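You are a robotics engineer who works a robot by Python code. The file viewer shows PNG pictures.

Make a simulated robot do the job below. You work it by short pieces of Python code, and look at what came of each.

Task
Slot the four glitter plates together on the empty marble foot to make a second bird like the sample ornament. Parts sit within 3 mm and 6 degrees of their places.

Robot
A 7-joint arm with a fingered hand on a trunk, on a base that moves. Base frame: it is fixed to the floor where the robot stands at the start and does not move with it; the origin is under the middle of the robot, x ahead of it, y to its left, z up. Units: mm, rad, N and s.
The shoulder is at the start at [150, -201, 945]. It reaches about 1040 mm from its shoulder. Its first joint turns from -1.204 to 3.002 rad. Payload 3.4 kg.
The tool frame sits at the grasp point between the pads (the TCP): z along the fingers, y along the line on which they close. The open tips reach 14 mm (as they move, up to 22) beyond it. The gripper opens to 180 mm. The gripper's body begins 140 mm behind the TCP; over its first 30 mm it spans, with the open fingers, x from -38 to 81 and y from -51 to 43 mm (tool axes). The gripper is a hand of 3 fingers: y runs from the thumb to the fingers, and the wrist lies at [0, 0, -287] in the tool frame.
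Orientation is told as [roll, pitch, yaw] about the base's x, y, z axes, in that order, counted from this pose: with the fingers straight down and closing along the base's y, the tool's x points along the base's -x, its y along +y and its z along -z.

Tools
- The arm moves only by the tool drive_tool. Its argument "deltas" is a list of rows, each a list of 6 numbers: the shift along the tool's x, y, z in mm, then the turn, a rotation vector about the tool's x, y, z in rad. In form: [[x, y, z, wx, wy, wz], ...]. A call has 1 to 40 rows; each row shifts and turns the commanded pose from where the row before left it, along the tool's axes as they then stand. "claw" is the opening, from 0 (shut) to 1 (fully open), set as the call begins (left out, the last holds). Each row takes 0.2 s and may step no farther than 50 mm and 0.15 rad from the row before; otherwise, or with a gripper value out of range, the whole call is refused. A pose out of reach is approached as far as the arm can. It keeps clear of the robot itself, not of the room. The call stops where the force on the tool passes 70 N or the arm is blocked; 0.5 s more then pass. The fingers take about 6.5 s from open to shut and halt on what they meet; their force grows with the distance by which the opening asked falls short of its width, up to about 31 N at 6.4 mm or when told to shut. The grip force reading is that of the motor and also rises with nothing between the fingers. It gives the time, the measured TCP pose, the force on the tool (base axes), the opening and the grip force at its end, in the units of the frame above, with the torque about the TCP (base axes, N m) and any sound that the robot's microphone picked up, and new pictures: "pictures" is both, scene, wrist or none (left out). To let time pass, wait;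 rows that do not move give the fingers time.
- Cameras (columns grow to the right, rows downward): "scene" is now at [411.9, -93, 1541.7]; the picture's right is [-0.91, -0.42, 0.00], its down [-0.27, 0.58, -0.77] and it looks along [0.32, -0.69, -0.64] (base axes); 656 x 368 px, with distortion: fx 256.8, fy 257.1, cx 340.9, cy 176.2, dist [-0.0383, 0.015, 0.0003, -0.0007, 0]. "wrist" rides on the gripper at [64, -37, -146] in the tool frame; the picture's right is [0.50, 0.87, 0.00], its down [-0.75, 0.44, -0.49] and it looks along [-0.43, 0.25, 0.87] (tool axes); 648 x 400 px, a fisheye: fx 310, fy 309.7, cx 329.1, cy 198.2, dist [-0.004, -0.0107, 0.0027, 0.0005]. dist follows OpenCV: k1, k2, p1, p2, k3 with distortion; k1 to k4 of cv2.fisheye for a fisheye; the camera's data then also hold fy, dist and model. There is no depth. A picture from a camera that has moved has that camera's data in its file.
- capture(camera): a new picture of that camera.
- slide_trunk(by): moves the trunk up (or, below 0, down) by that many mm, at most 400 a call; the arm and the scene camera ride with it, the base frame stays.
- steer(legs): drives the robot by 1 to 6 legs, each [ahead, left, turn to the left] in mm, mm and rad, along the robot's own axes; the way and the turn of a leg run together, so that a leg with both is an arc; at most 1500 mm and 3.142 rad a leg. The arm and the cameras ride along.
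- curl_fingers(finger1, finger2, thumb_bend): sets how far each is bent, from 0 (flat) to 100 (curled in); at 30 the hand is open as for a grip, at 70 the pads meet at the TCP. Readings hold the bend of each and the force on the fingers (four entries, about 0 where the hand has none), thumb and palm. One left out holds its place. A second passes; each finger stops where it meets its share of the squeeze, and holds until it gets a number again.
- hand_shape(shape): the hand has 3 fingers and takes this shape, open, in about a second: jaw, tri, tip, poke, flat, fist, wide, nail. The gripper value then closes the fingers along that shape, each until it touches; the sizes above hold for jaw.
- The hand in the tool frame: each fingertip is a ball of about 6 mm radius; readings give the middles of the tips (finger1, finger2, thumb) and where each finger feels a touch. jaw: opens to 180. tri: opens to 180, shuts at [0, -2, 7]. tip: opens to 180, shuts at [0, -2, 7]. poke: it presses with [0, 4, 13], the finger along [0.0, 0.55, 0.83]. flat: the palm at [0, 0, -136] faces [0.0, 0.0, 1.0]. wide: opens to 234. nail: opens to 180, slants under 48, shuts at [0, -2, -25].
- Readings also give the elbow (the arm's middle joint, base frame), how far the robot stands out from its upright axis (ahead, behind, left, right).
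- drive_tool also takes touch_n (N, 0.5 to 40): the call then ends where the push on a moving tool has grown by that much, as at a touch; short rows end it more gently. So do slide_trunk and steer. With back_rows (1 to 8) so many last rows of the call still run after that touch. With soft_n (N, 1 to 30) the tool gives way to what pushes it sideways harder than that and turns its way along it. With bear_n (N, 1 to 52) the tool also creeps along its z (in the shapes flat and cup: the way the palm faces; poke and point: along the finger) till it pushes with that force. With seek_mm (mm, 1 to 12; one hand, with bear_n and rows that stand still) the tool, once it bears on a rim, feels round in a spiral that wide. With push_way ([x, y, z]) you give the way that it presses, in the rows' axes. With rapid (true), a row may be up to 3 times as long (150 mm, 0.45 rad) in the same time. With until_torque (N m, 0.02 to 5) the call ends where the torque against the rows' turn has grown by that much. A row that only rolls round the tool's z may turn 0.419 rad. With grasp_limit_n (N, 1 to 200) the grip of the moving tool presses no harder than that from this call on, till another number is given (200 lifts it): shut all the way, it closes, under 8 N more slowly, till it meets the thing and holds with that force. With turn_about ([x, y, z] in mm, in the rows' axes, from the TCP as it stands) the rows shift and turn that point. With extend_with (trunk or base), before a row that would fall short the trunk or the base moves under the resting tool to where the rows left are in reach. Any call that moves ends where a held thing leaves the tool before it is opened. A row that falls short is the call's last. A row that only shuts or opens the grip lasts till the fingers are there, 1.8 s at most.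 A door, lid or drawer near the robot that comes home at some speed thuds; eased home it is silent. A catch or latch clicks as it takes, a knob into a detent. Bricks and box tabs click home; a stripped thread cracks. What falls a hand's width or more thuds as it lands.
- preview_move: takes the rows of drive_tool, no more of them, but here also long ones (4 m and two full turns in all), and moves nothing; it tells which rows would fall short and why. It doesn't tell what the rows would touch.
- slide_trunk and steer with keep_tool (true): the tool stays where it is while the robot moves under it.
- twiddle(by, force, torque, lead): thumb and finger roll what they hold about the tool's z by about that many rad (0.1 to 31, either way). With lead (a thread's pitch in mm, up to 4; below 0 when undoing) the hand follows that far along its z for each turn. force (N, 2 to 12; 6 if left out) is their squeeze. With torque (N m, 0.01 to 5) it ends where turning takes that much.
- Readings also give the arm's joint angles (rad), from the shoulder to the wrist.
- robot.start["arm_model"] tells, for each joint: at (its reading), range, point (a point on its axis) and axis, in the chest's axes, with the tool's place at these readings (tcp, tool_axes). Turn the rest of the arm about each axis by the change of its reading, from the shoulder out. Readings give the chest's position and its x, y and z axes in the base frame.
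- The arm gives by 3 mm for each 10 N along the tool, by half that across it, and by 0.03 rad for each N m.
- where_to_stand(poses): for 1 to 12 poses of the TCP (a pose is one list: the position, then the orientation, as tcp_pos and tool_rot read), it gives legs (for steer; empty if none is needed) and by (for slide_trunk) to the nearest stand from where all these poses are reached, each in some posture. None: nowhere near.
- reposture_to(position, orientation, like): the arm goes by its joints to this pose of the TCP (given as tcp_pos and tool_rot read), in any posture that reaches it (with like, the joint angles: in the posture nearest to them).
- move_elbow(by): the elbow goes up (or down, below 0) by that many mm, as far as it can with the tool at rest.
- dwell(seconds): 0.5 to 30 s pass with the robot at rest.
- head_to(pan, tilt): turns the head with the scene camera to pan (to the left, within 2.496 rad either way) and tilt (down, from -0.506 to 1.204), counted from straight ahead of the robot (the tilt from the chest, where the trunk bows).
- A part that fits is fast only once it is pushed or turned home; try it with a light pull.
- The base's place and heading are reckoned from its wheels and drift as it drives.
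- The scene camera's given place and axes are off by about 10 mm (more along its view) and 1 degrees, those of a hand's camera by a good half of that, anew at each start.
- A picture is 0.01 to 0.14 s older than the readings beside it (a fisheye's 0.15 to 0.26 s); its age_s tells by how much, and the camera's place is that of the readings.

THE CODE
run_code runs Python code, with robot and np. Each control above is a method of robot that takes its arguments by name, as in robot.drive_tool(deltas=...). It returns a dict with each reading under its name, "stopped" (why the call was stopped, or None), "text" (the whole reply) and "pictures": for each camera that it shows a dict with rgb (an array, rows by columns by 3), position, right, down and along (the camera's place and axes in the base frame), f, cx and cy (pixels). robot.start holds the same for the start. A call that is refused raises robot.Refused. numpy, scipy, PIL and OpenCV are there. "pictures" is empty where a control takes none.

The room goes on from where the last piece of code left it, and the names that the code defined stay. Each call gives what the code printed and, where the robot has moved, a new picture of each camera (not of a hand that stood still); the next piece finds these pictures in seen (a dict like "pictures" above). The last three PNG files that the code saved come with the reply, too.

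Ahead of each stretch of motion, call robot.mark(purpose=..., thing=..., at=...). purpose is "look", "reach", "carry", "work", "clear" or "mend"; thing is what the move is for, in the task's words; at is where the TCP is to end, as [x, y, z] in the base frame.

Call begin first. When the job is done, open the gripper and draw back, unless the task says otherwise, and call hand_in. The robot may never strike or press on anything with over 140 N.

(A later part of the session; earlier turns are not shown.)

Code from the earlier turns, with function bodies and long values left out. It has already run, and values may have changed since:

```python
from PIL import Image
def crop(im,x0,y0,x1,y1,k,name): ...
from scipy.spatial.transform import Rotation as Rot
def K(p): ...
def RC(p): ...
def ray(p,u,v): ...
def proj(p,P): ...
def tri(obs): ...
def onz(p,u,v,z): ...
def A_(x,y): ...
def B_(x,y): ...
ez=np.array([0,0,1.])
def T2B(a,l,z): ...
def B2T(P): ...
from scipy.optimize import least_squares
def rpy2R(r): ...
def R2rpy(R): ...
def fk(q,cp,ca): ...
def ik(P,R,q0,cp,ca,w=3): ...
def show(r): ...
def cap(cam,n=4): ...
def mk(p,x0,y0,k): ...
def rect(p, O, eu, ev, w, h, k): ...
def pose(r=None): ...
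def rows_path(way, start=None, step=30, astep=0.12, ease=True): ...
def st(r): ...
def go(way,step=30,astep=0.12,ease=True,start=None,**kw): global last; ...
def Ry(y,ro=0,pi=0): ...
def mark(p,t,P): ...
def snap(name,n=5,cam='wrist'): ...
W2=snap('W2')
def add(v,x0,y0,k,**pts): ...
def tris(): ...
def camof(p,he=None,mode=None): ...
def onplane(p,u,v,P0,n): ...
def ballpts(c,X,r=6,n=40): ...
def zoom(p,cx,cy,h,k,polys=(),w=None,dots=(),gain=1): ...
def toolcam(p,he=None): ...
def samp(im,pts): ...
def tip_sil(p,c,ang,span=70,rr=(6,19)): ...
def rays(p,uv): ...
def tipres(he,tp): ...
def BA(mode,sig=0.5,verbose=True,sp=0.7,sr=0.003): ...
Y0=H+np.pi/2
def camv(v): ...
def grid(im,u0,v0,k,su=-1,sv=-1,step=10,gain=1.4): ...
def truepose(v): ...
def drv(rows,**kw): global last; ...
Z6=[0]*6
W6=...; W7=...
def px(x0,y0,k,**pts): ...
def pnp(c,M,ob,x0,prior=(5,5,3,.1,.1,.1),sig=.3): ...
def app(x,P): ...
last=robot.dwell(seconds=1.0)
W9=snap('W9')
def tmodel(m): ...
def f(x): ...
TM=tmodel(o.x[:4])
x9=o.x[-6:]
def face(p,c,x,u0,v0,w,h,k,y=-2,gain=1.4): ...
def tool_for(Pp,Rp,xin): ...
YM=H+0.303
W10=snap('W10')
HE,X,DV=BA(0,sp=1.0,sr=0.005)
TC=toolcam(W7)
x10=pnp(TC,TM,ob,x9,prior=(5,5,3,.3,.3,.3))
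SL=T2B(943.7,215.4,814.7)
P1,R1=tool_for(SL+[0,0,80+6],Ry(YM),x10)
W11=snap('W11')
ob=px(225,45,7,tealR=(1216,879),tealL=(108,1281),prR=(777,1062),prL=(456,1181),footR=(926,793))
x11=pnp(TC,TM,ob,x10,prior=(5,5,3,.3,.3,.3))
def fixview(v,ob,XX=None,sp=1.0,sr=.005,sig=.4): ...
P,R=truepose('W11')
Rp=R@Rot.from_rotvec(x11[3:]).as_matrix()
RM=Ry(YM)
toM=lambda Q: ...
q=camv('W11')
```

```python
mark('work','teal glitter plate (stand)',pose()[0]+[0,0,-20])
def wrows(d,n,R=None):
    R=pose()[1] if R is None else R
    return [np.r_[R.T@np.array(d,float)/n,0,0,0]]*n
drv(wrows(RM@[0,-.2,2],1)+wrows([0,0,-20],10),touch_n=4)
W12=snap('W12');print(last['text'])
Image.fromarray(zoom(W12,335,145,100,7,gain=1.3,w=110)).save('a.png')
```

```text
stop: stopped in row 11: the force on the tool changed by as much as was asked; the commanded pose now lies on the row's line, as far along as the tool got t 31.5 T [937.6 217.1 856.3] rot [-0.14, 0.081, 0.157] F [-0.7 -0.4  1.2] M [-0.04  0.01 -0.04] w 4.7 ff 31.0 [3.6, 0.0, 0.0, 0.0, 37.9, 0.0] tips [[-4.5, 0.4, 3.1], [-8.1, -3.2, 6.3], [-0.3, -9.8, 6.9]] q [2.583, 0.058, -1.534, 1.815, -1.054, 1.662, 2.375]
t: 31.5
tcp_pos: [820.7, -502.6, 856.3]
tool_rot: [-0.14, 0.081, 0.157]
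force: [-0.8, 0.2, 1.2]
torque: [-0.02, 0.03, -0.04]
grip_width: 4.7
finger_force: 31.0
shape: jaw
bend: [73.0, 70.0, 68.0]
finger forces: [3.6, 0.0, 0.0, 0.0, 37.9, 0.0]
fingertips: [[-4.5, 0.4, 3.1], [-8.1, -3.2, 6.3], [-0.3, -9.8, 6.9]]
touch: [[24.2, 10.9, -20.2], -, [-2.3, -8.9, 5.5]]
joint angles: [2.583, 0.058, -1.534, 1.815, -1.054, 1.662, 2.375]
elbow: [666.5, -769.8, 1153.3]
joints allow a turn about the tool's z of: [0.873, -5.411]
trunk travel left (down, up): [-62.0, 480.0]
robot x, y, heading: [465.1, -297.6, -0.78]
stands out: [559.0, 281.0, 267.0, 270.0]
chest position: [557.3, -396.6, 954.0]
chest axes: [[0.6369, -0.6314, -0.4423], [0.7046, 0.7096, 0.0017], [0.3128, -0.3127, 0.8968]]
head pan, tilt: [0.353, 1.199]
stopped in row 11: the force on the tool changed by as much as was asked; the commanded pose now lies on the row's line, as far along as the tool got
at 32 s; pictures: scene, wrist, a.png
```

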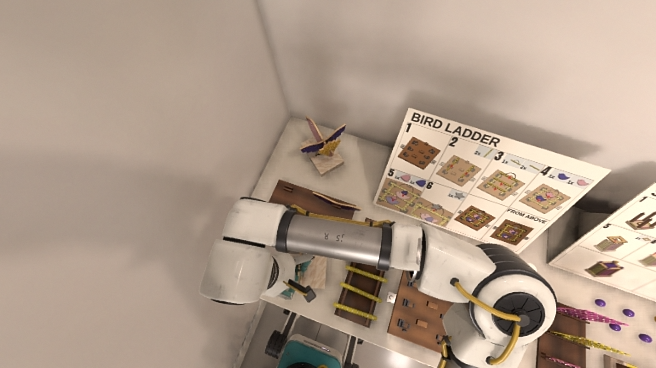

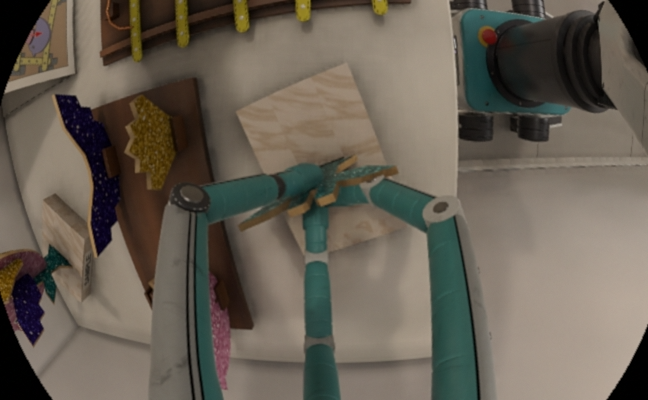

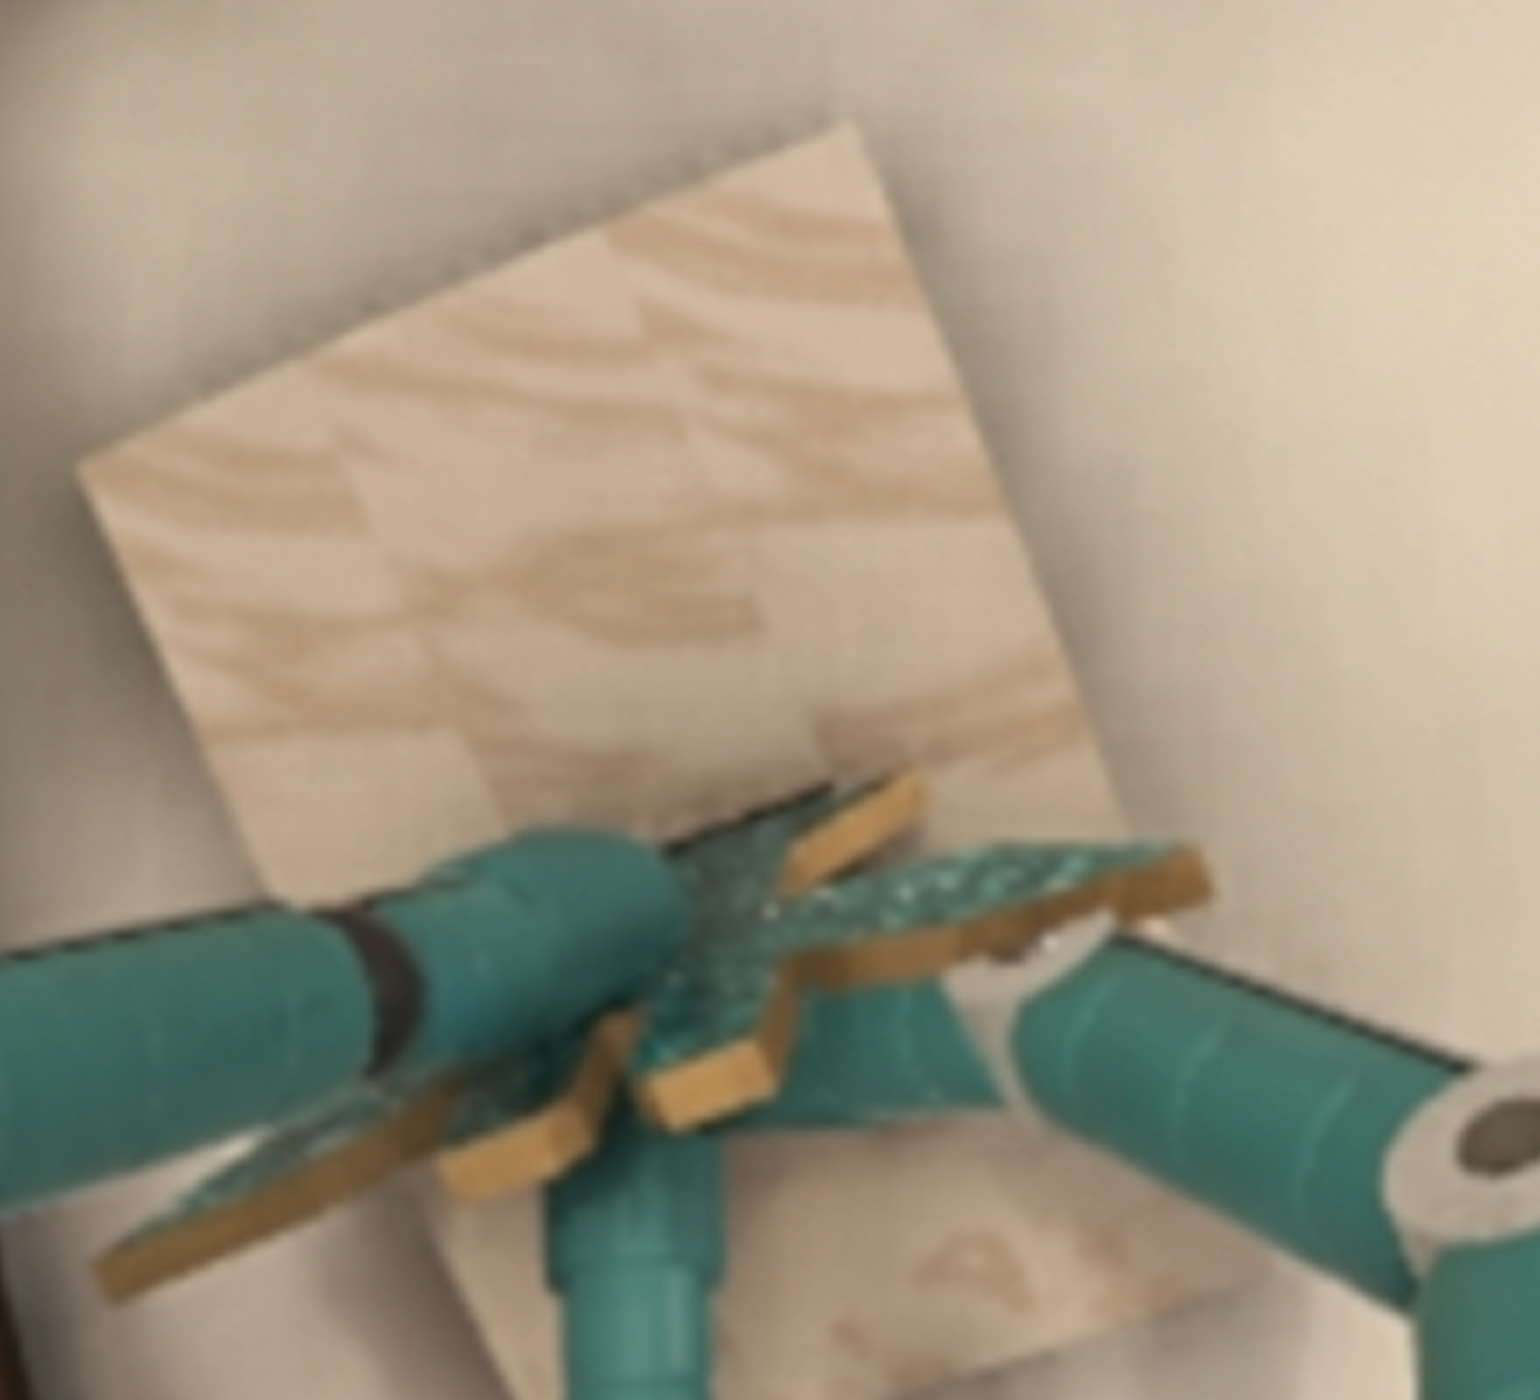

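```python
drv(wrows([0,0,-7],7),touch_n=12);print(last['text'])
W13=snap('W13')
Image.fromarray(zoom(W13,335,145,100,7,gain=1.3,w=110)).save('a.png')
```

```text
stop: stopped in row 7: the force on the tool changed by as much as was asked; the commanded pose now lies on the row's line, as far along as the tool got t 33.5 T [937.4 217.1 856. ] rot [-0.14, 0.081, 0.156] F [-0.9 -0.1  3.1] M [-0.05 -0.05 -0.04] w 5.0 ff 30.9 [3.5, 0.0, 0.0, 0.1, 38.5, 0.0] tips [[-4.8, 0.3, 2.1], [-8.1, -3.2, 6.3], [-0.3, -11.0, 7.4]] q [2.581, 0.058, -1.534, 1.815, -1.054, 1.662, 2.375]
t: 33.5
tcp_pos: [820.6, -502.5, 856.0]
tool_rot: [-0.14, 0.081, 0.156]
force: [-0.7, 0.6, 3.1]
torque: [-0.07, 0.0, -0.04]
grip_width: 5.0
finger_force: 30.9
shape: jaw
bend: [73.0, 70.0, 68.0]
finger forces: [3.5, 0.0, 0.0, 0.1, 38.5, 0.0]
fingertips: [[-4.8, 0.3, 2.1], [-8.1, -3.2, 6.3], [-0.3, -11.0, 7.4]]
touch: [[25.4, 10.1, -19.8], -, [-2.6, -8.3, 5.8]]
joint angles: [2.581, 0.058, -1.534, 1.815, -1.054, 1.662, 2.375]
elbow: [666.5, -769.8, 1153.3]
joints allow a turn about the tool's z of: [0.873, -5.411]
trunk travel left (down, up): [-62.0, 480.0]
robot x, y, heading: [465.1, -297.6, -0.78]
stands out: [559.0, 281.0, 267.0, 270.0]
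chest position: [557.1, -396.4, 954.0]
chest axes: [[0.6369, -0.6315, -0.4422], [0.7046, 0.7096, 0.0017], [0.3127, -0.3127, 0.8969]]
head pan, tilt: [0.353, 1.199]
stopped in row 7: the force on the tool changed by as much as was asked; the commanded pose now lies on the row's line, as far along as the tool got
at 33 s; pictures: scene, wrist, a.png
```

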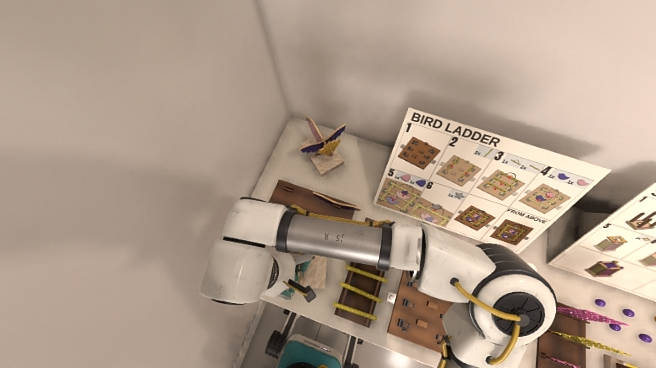

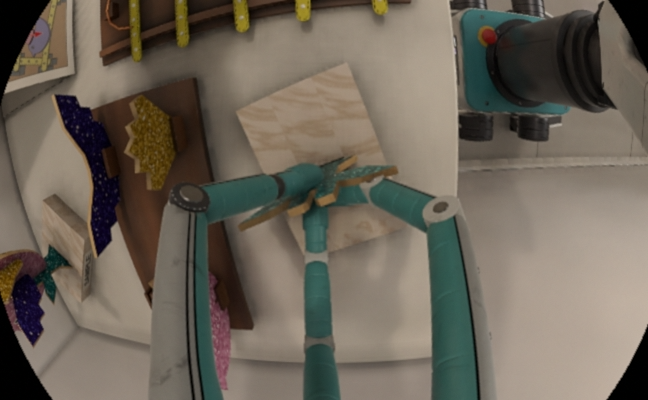

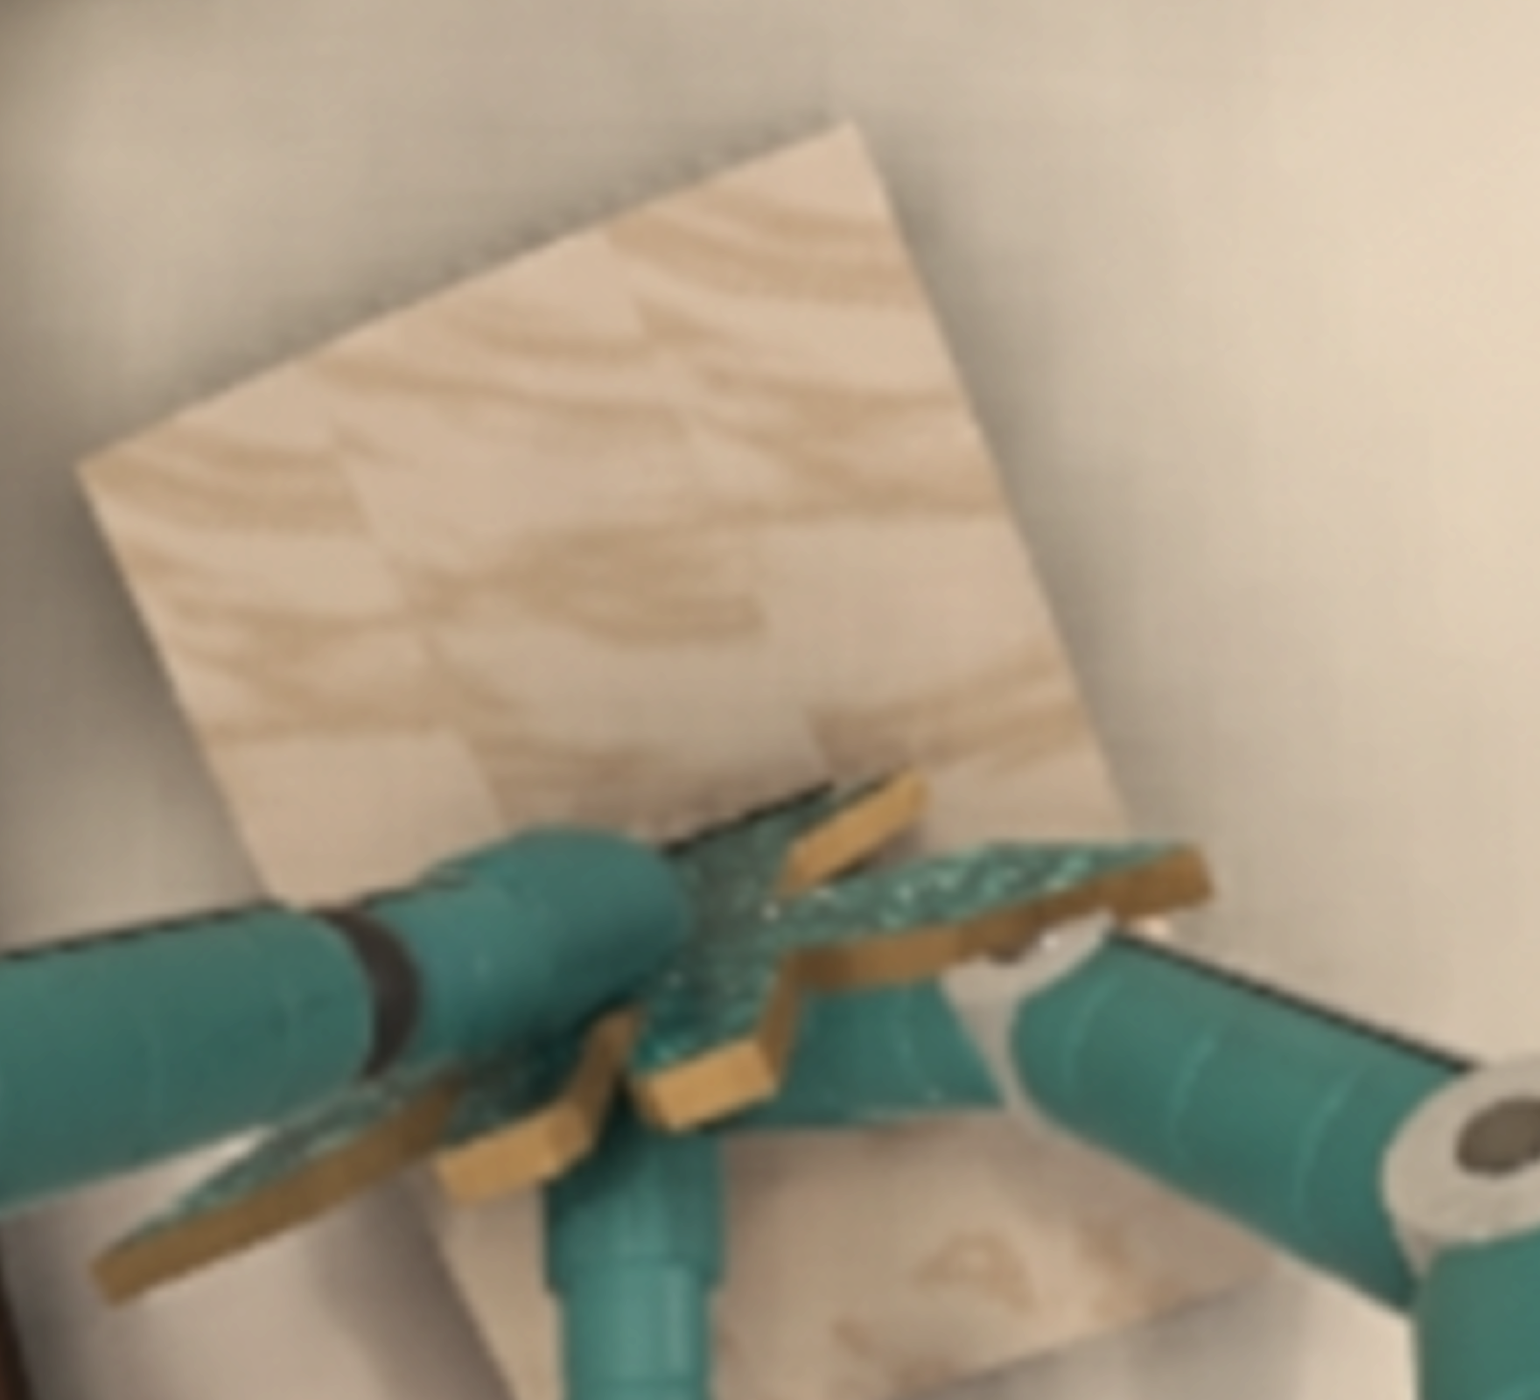

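```python
ob=px(225,45,7,tealR=(1208,871),tealL=(101,1287),prR=(770,1062),prL=(448,1184),footR=(923,784))
x13=pnp(TC,TM,ob,x11,prior=(5,5,3,.3,.3,.3))
fixview('W13',px(225,45,7,mNR=(853,119),mFR=(73,467),slotc=(832,781)))
P,R=truepose('W13');Rp=R@Rot.from_rotvec(x13[3:]).as_matrix()
print('plate rpy',R2rpy(Rp)-[0,0,YM]);print({n:toM(P+R@app(x13,TM[n])).round(1) for n in TM})
Image.fromarray(np.vstack([np.hstack([zoom(W10,85,285,30,10,gain=1.5),zoom(W2,210,312,30,10,gain=1.5)]),np.hstack([zoom(W13,55,265,30,10,gain=1.5),zoom(W11,65,260,30,10,gain=1.5)])])).save('b.png')
```

```text
pose [  0.732  -9.767 -25.019  -0.163  -0.047   0.63 ] sd [0.17  0.118 0.319 0.004 0.003 0.003] res [-0.  -0.1 -0.1  0.  -0.2  0.3  0.3 -0.2  0.   0. ]
W13 [ 0.09   0.502 -0.004] [1.292 3.097 3.257] [-0.3 -0.6  0.6  0.1 -0.2  0.6]
plate rpy [ 0.009 -0.008  0.008]
{'tealR': array([ 44. ,  -0.6, -60.8]), 'tealL': array([-43.2,   0.1, -61.5]), 'prR': array([ 12.3,  -0.4, -67.3]), 'prL': array([-11.4,  -0.2, -67.5]), 'footR': array([23.9,  0.1, -2.3]), 'footL': array([-24.1,   0.5,  -2.7])}
at 33 s; pictures: b.png
```

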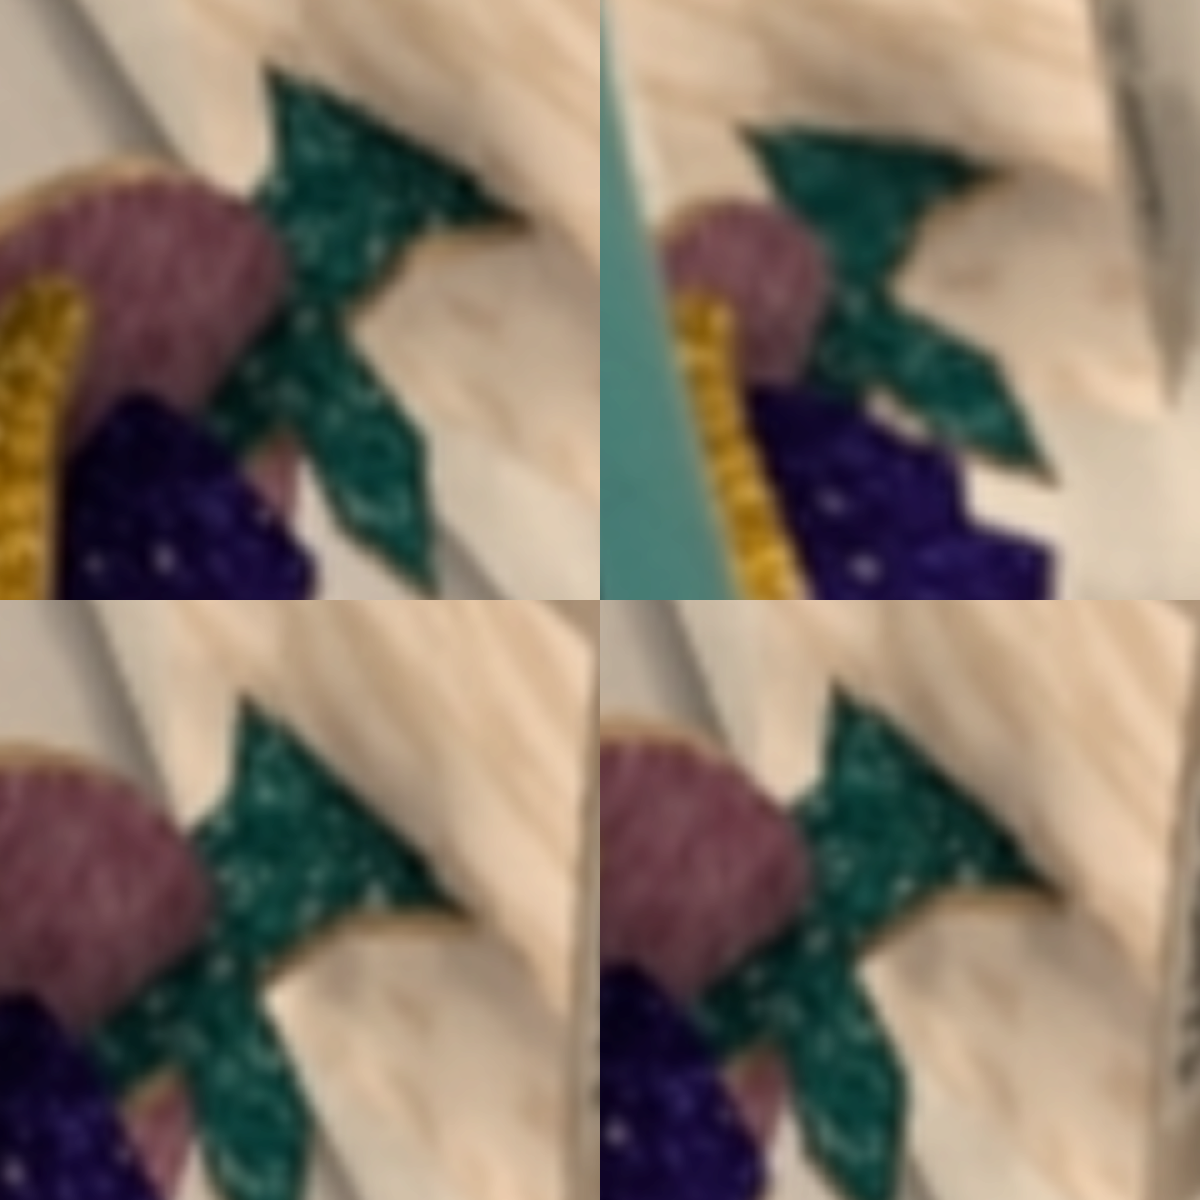

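```python
for v,o_ in(('W10',px(55,255,10,a=(264,60),b=(529,222),c=(437,598))),('W2',px(180-60,282,10,a=(738,127),b=(1010,171),c=(1058,484))),('W13',px(25,235-60,10,a=(242,688),b=(475,918))),('W11',px(35-60,230-60,10,a=(835,674),b=(1068,902)))):
    q=camv(v);a_=onz(q,*o_['a'],814.7);b_=onz(q,*o_['b'],814.7);d=(b_-a_);L=np.linalg.norm(d);d/=L
    print(v,B2T(a_),B2T(b_),L)
    d=X['sm2']-X['sm1'];d[2]=0;d/=np.linalg.norm(d)
    if 'c' in o_:
        c_=onplane(q,*o_['c'],(a_+b_)/2,np.cross(d,ez));print('  leaf',(c_-(a_+b_)/2)@d,c_[2]-814.7)
S5=cap('scene',8);crop(S5['rgb'],260,240,340,320,10,'a.png')
Image.fromarray(zoom(W13,340,165,20,24,gain=1.3,w=26)).save('b.png')
```

```text
W10 [1290.957  274.728  814.7  ] [1255.225  304.327  814.7  ] 46.399241241412085
  leaf 44.58555070640624 58.353207015855446
W2 [1293.488  275.414  814.7  ] [1258.104  304.422  814.7  ] 45.75510596006231
  leaf 46.01768019840644 61.17785915092645
W13 [1292.627  275.256  814.7  ] [1256.401  305.065  814.7  ] 46.91431039356325
W11 [1290.719  274.907  814.7  ] [1254.85   305.591  814.7  ] 47.20197713147653
at 33 s; pictures: a.png, b.png
```

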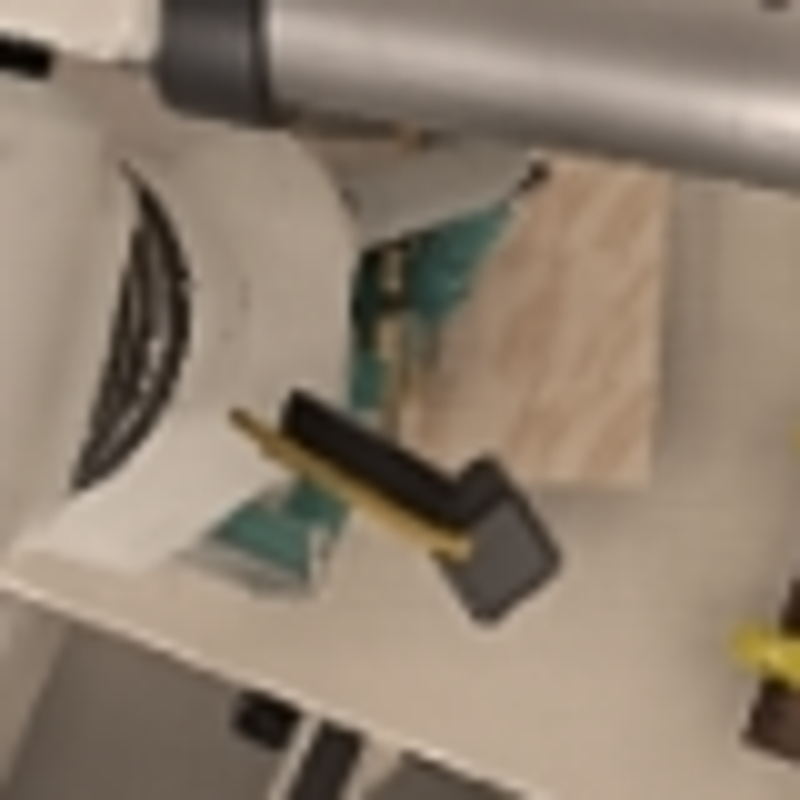

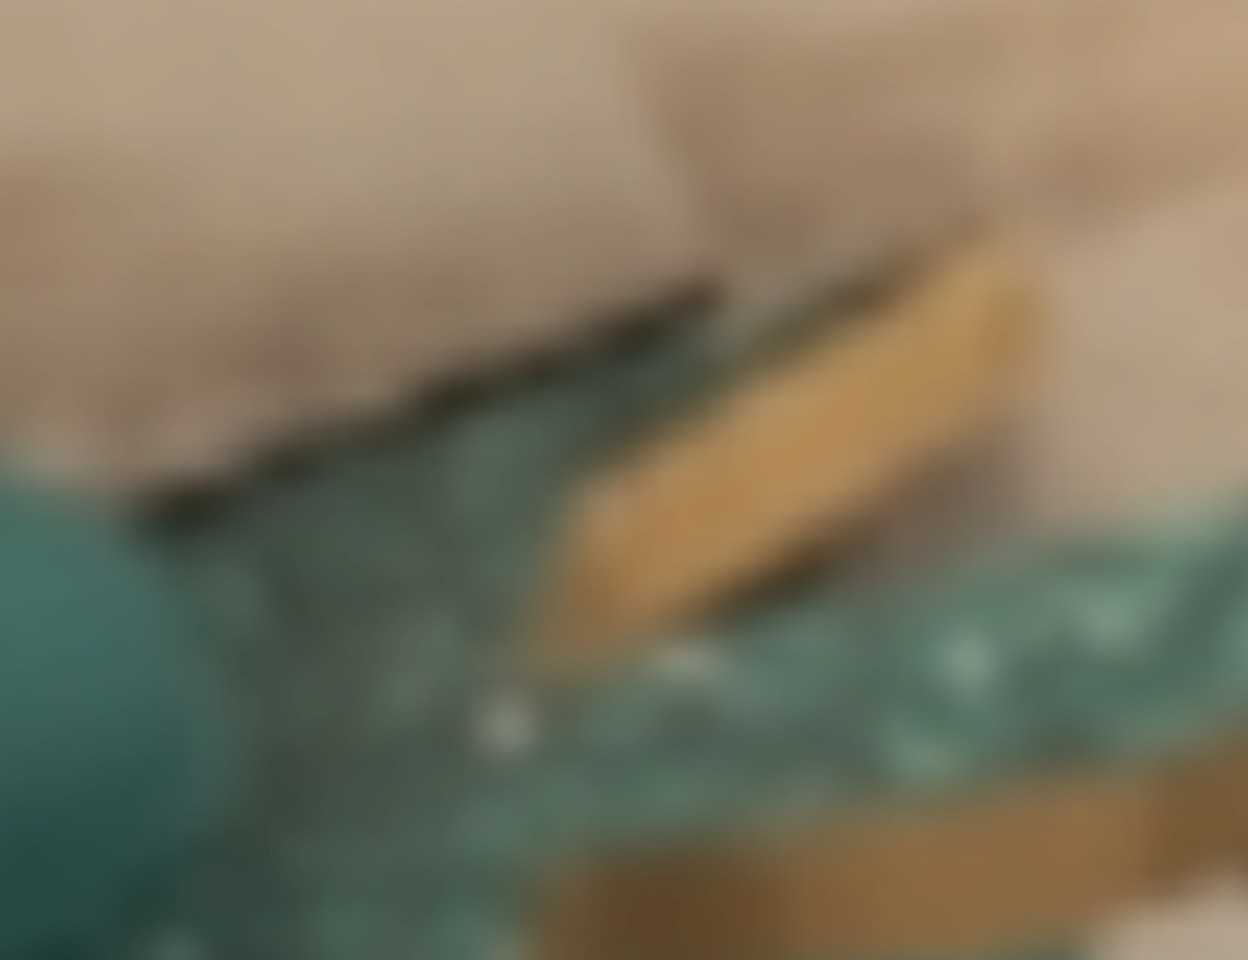

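```python
drv(wrows([0,0,2.0],2)+[Z6]*3);print(last.get('mean force'))
```

```text
stop: None t 35.1 T [938.8 215.6 858.4] rot [-0.137, 0.082, 0.154] F [ 0.1  0.1 -2.1] M [ 0.02 -0.01 -0.08] w 4.9 ff 30.8 [3.2, 0.0, 0.1, 0.0, 38.6, 0.0] tips [[-4.8, 0.3, 2.1], [-8.1, -3.2, 6.3], [0.5, -10.1, 7.1]] q [2.583, 0.061, -1.532, 1.817, -1.052, 1.662, 2.377]
[-0.3, 0.35, -2.04]
at 35 s; pictures: scene, wrist
```

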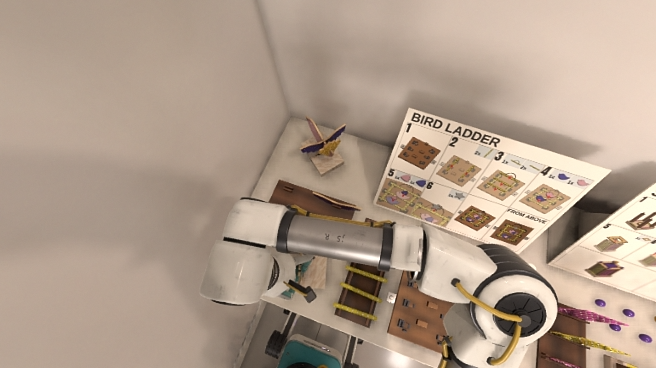

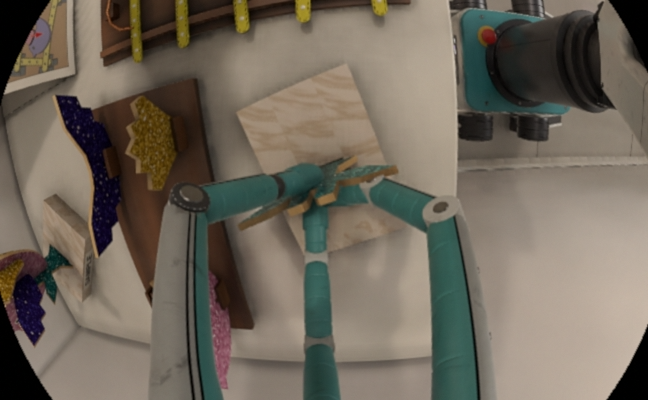

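```python
mark('clear','teal glitter plate (stand)',T2B(938,226,935))
n_=RM[:,1]
drv(wrows(n_*1.0+[0,0,-.7],1)+wrows(n_*9,6),claw=0.27)
W14=snap('W14')
Image.fromarray(zoom(W14,335,165,100,6,gain=1.3,w=110)).save('a.png')
```

```text
stop: None t 36.9 T [934.6 226.8 859. ] rot [-0.137, 0.082, 0.156] F [-0.8  0.4 -0.2] M [-0.02 -0.01  0.02] w 49.8 ff 0.0 [0.1, 0.0, 0.0, 0.0, 0.0, 0.1] tips [[27.1, 14.8, 6.6], [-26.8, 14.8, 7.5], [0.4, -31.6, 7.4]] q [2.587, 0.031, -1.531, 1.794, -1.051, 1.66, 2.382]
at 37 s; pictures: scene, wrist, a.png
```

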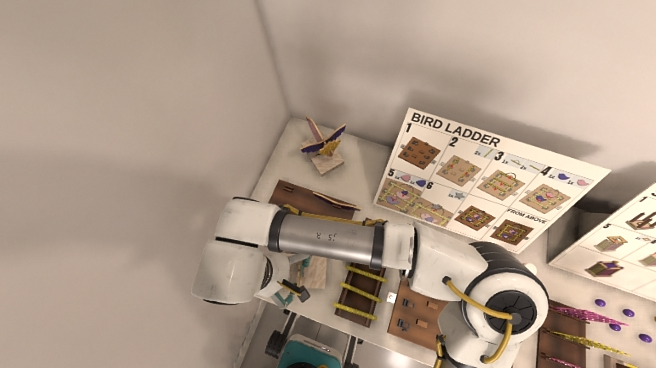

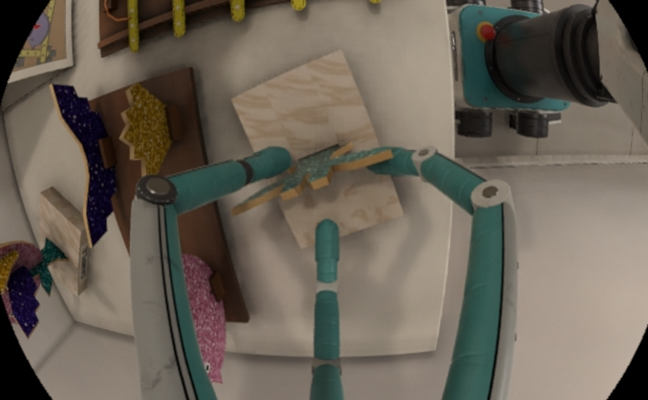

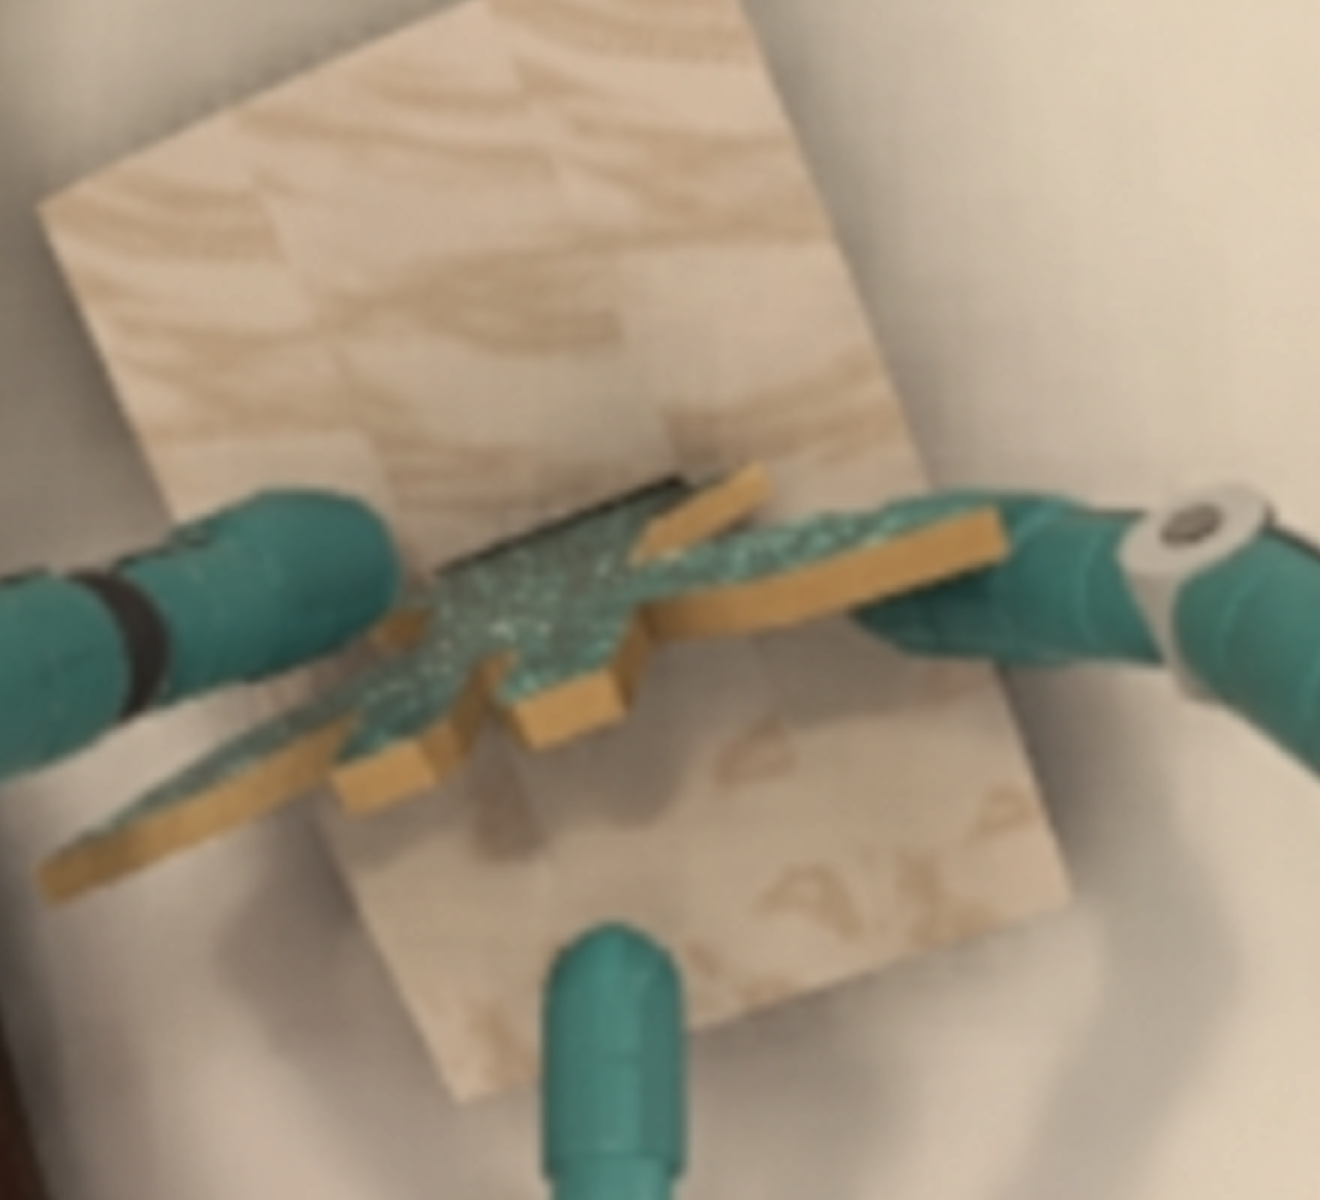

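```python
P,R=pose()
YR=Y0+0.027
mark('reach','pink glitter plate (body)',T2B(1054,343,862))
go([(P+[0,0,45],R),(T2B(965,255,935),Ry(0.3,-.09,.05)),(T2B(1035,325,935),Ry(YR-.08)),(T2B(1053,341,915),Ry(YR))],step=22,astep=.11,claw=0.22)
W15=snap('W15')
Image.fromarray(zoom(W15,325,165,110,6,gain=1.4,w=80)).save('a.png')
crop(W15['rgb'],400,20,600,220,6,'b.png')
```

```text
stop: None t 40.2 T [1053.2  341.2  913.8] rot [0.001, 0.0, 0.824] F [ 0.4 -0.4  0.5] M [-0.01  0.02 -0.01] w 40.0 ff 0.0 [0.0, 0.1, 0.0, 0.1, 0.0, 0.0] tips [[23.7, 12.8, 6.1], [-22.7, 12.5, 7.0], [0.0, -26.2, 6.3]] q [2.482, -0.148, -1.445, 1.182, -1.169, 1.782, 1.367]
at 40 s; pictures: scene, wrist, a.png, b.png
```

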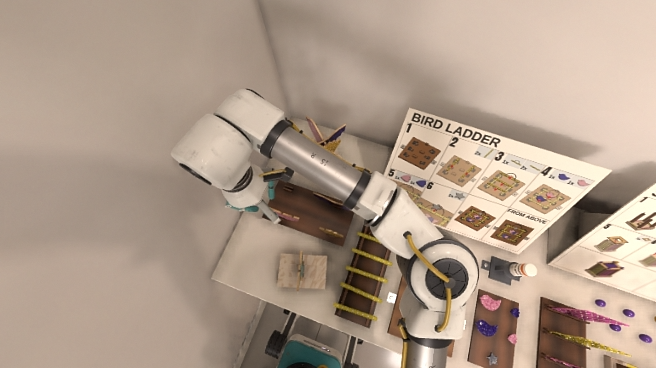

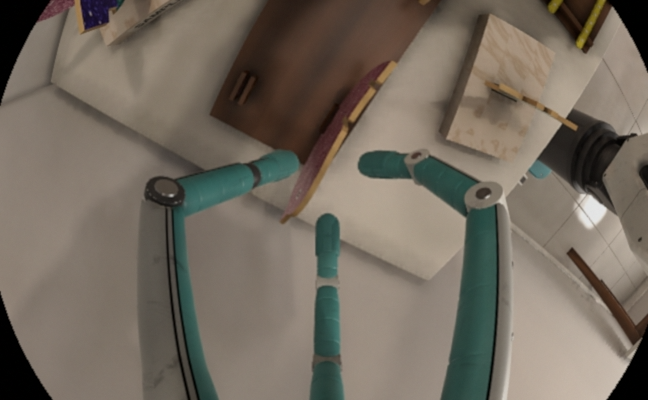

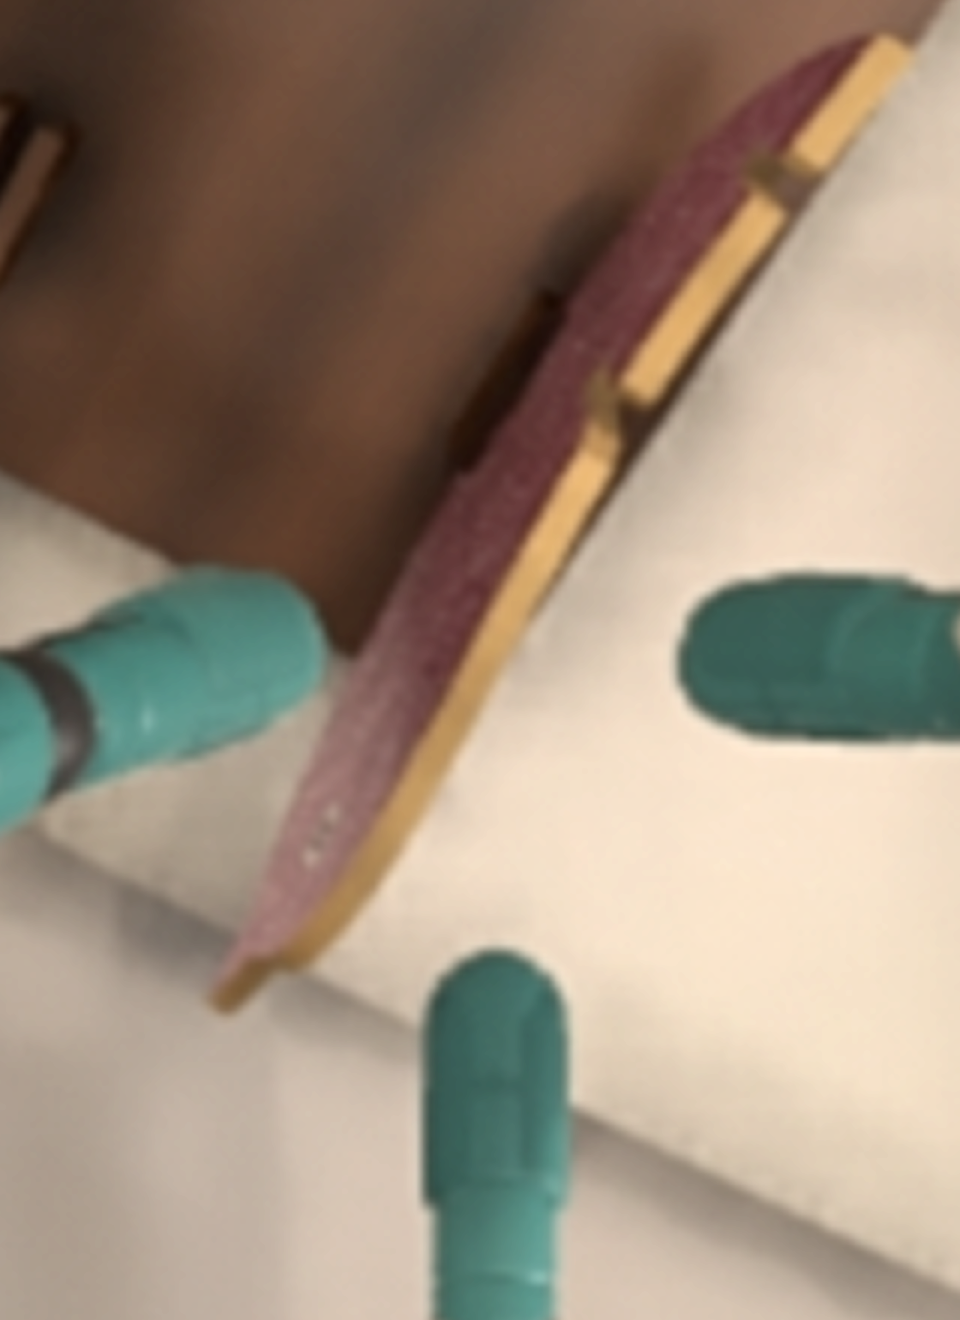

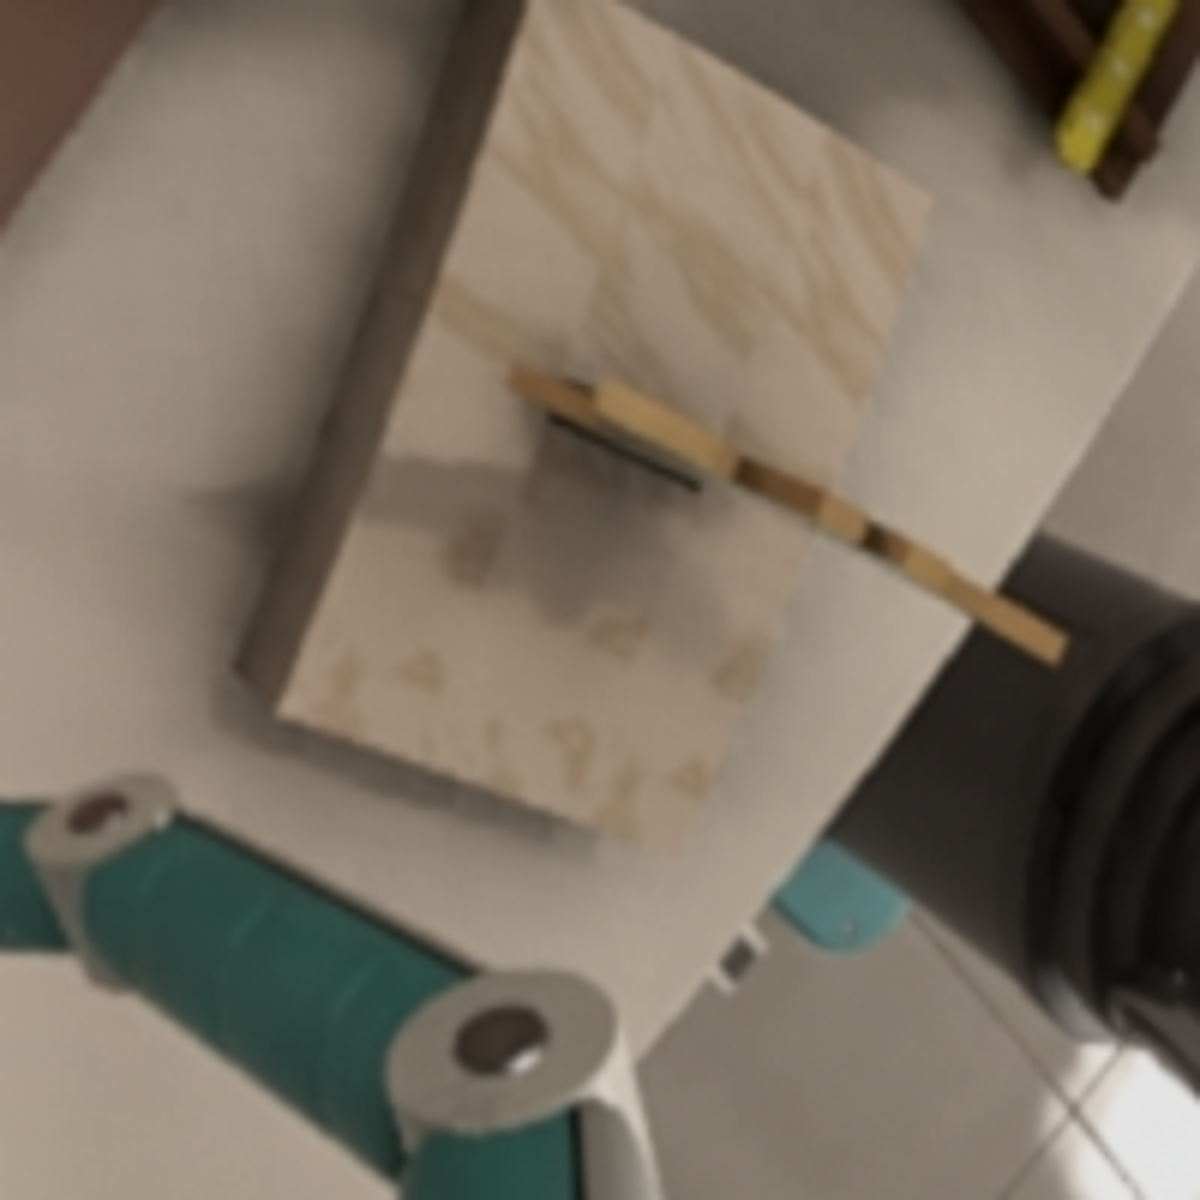

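```python
Image.fromarray(zoom(W7,450,235,85,7,gain=1.6,w=90)).save('a.png')
Image.fromarray(np.hstack([zoom(W10,240,308,62,9,gain=1.5,w=38),zoom(W9,405,150,62,9,gain=1.5,w=50)])).save('b.png')
Image.fromarray(zoom(W6,450,235,85,7,gain=1.6,w=90)).save('c.png')
```

```text
at 40 s; pictures: a.png, b.png, c.png
```

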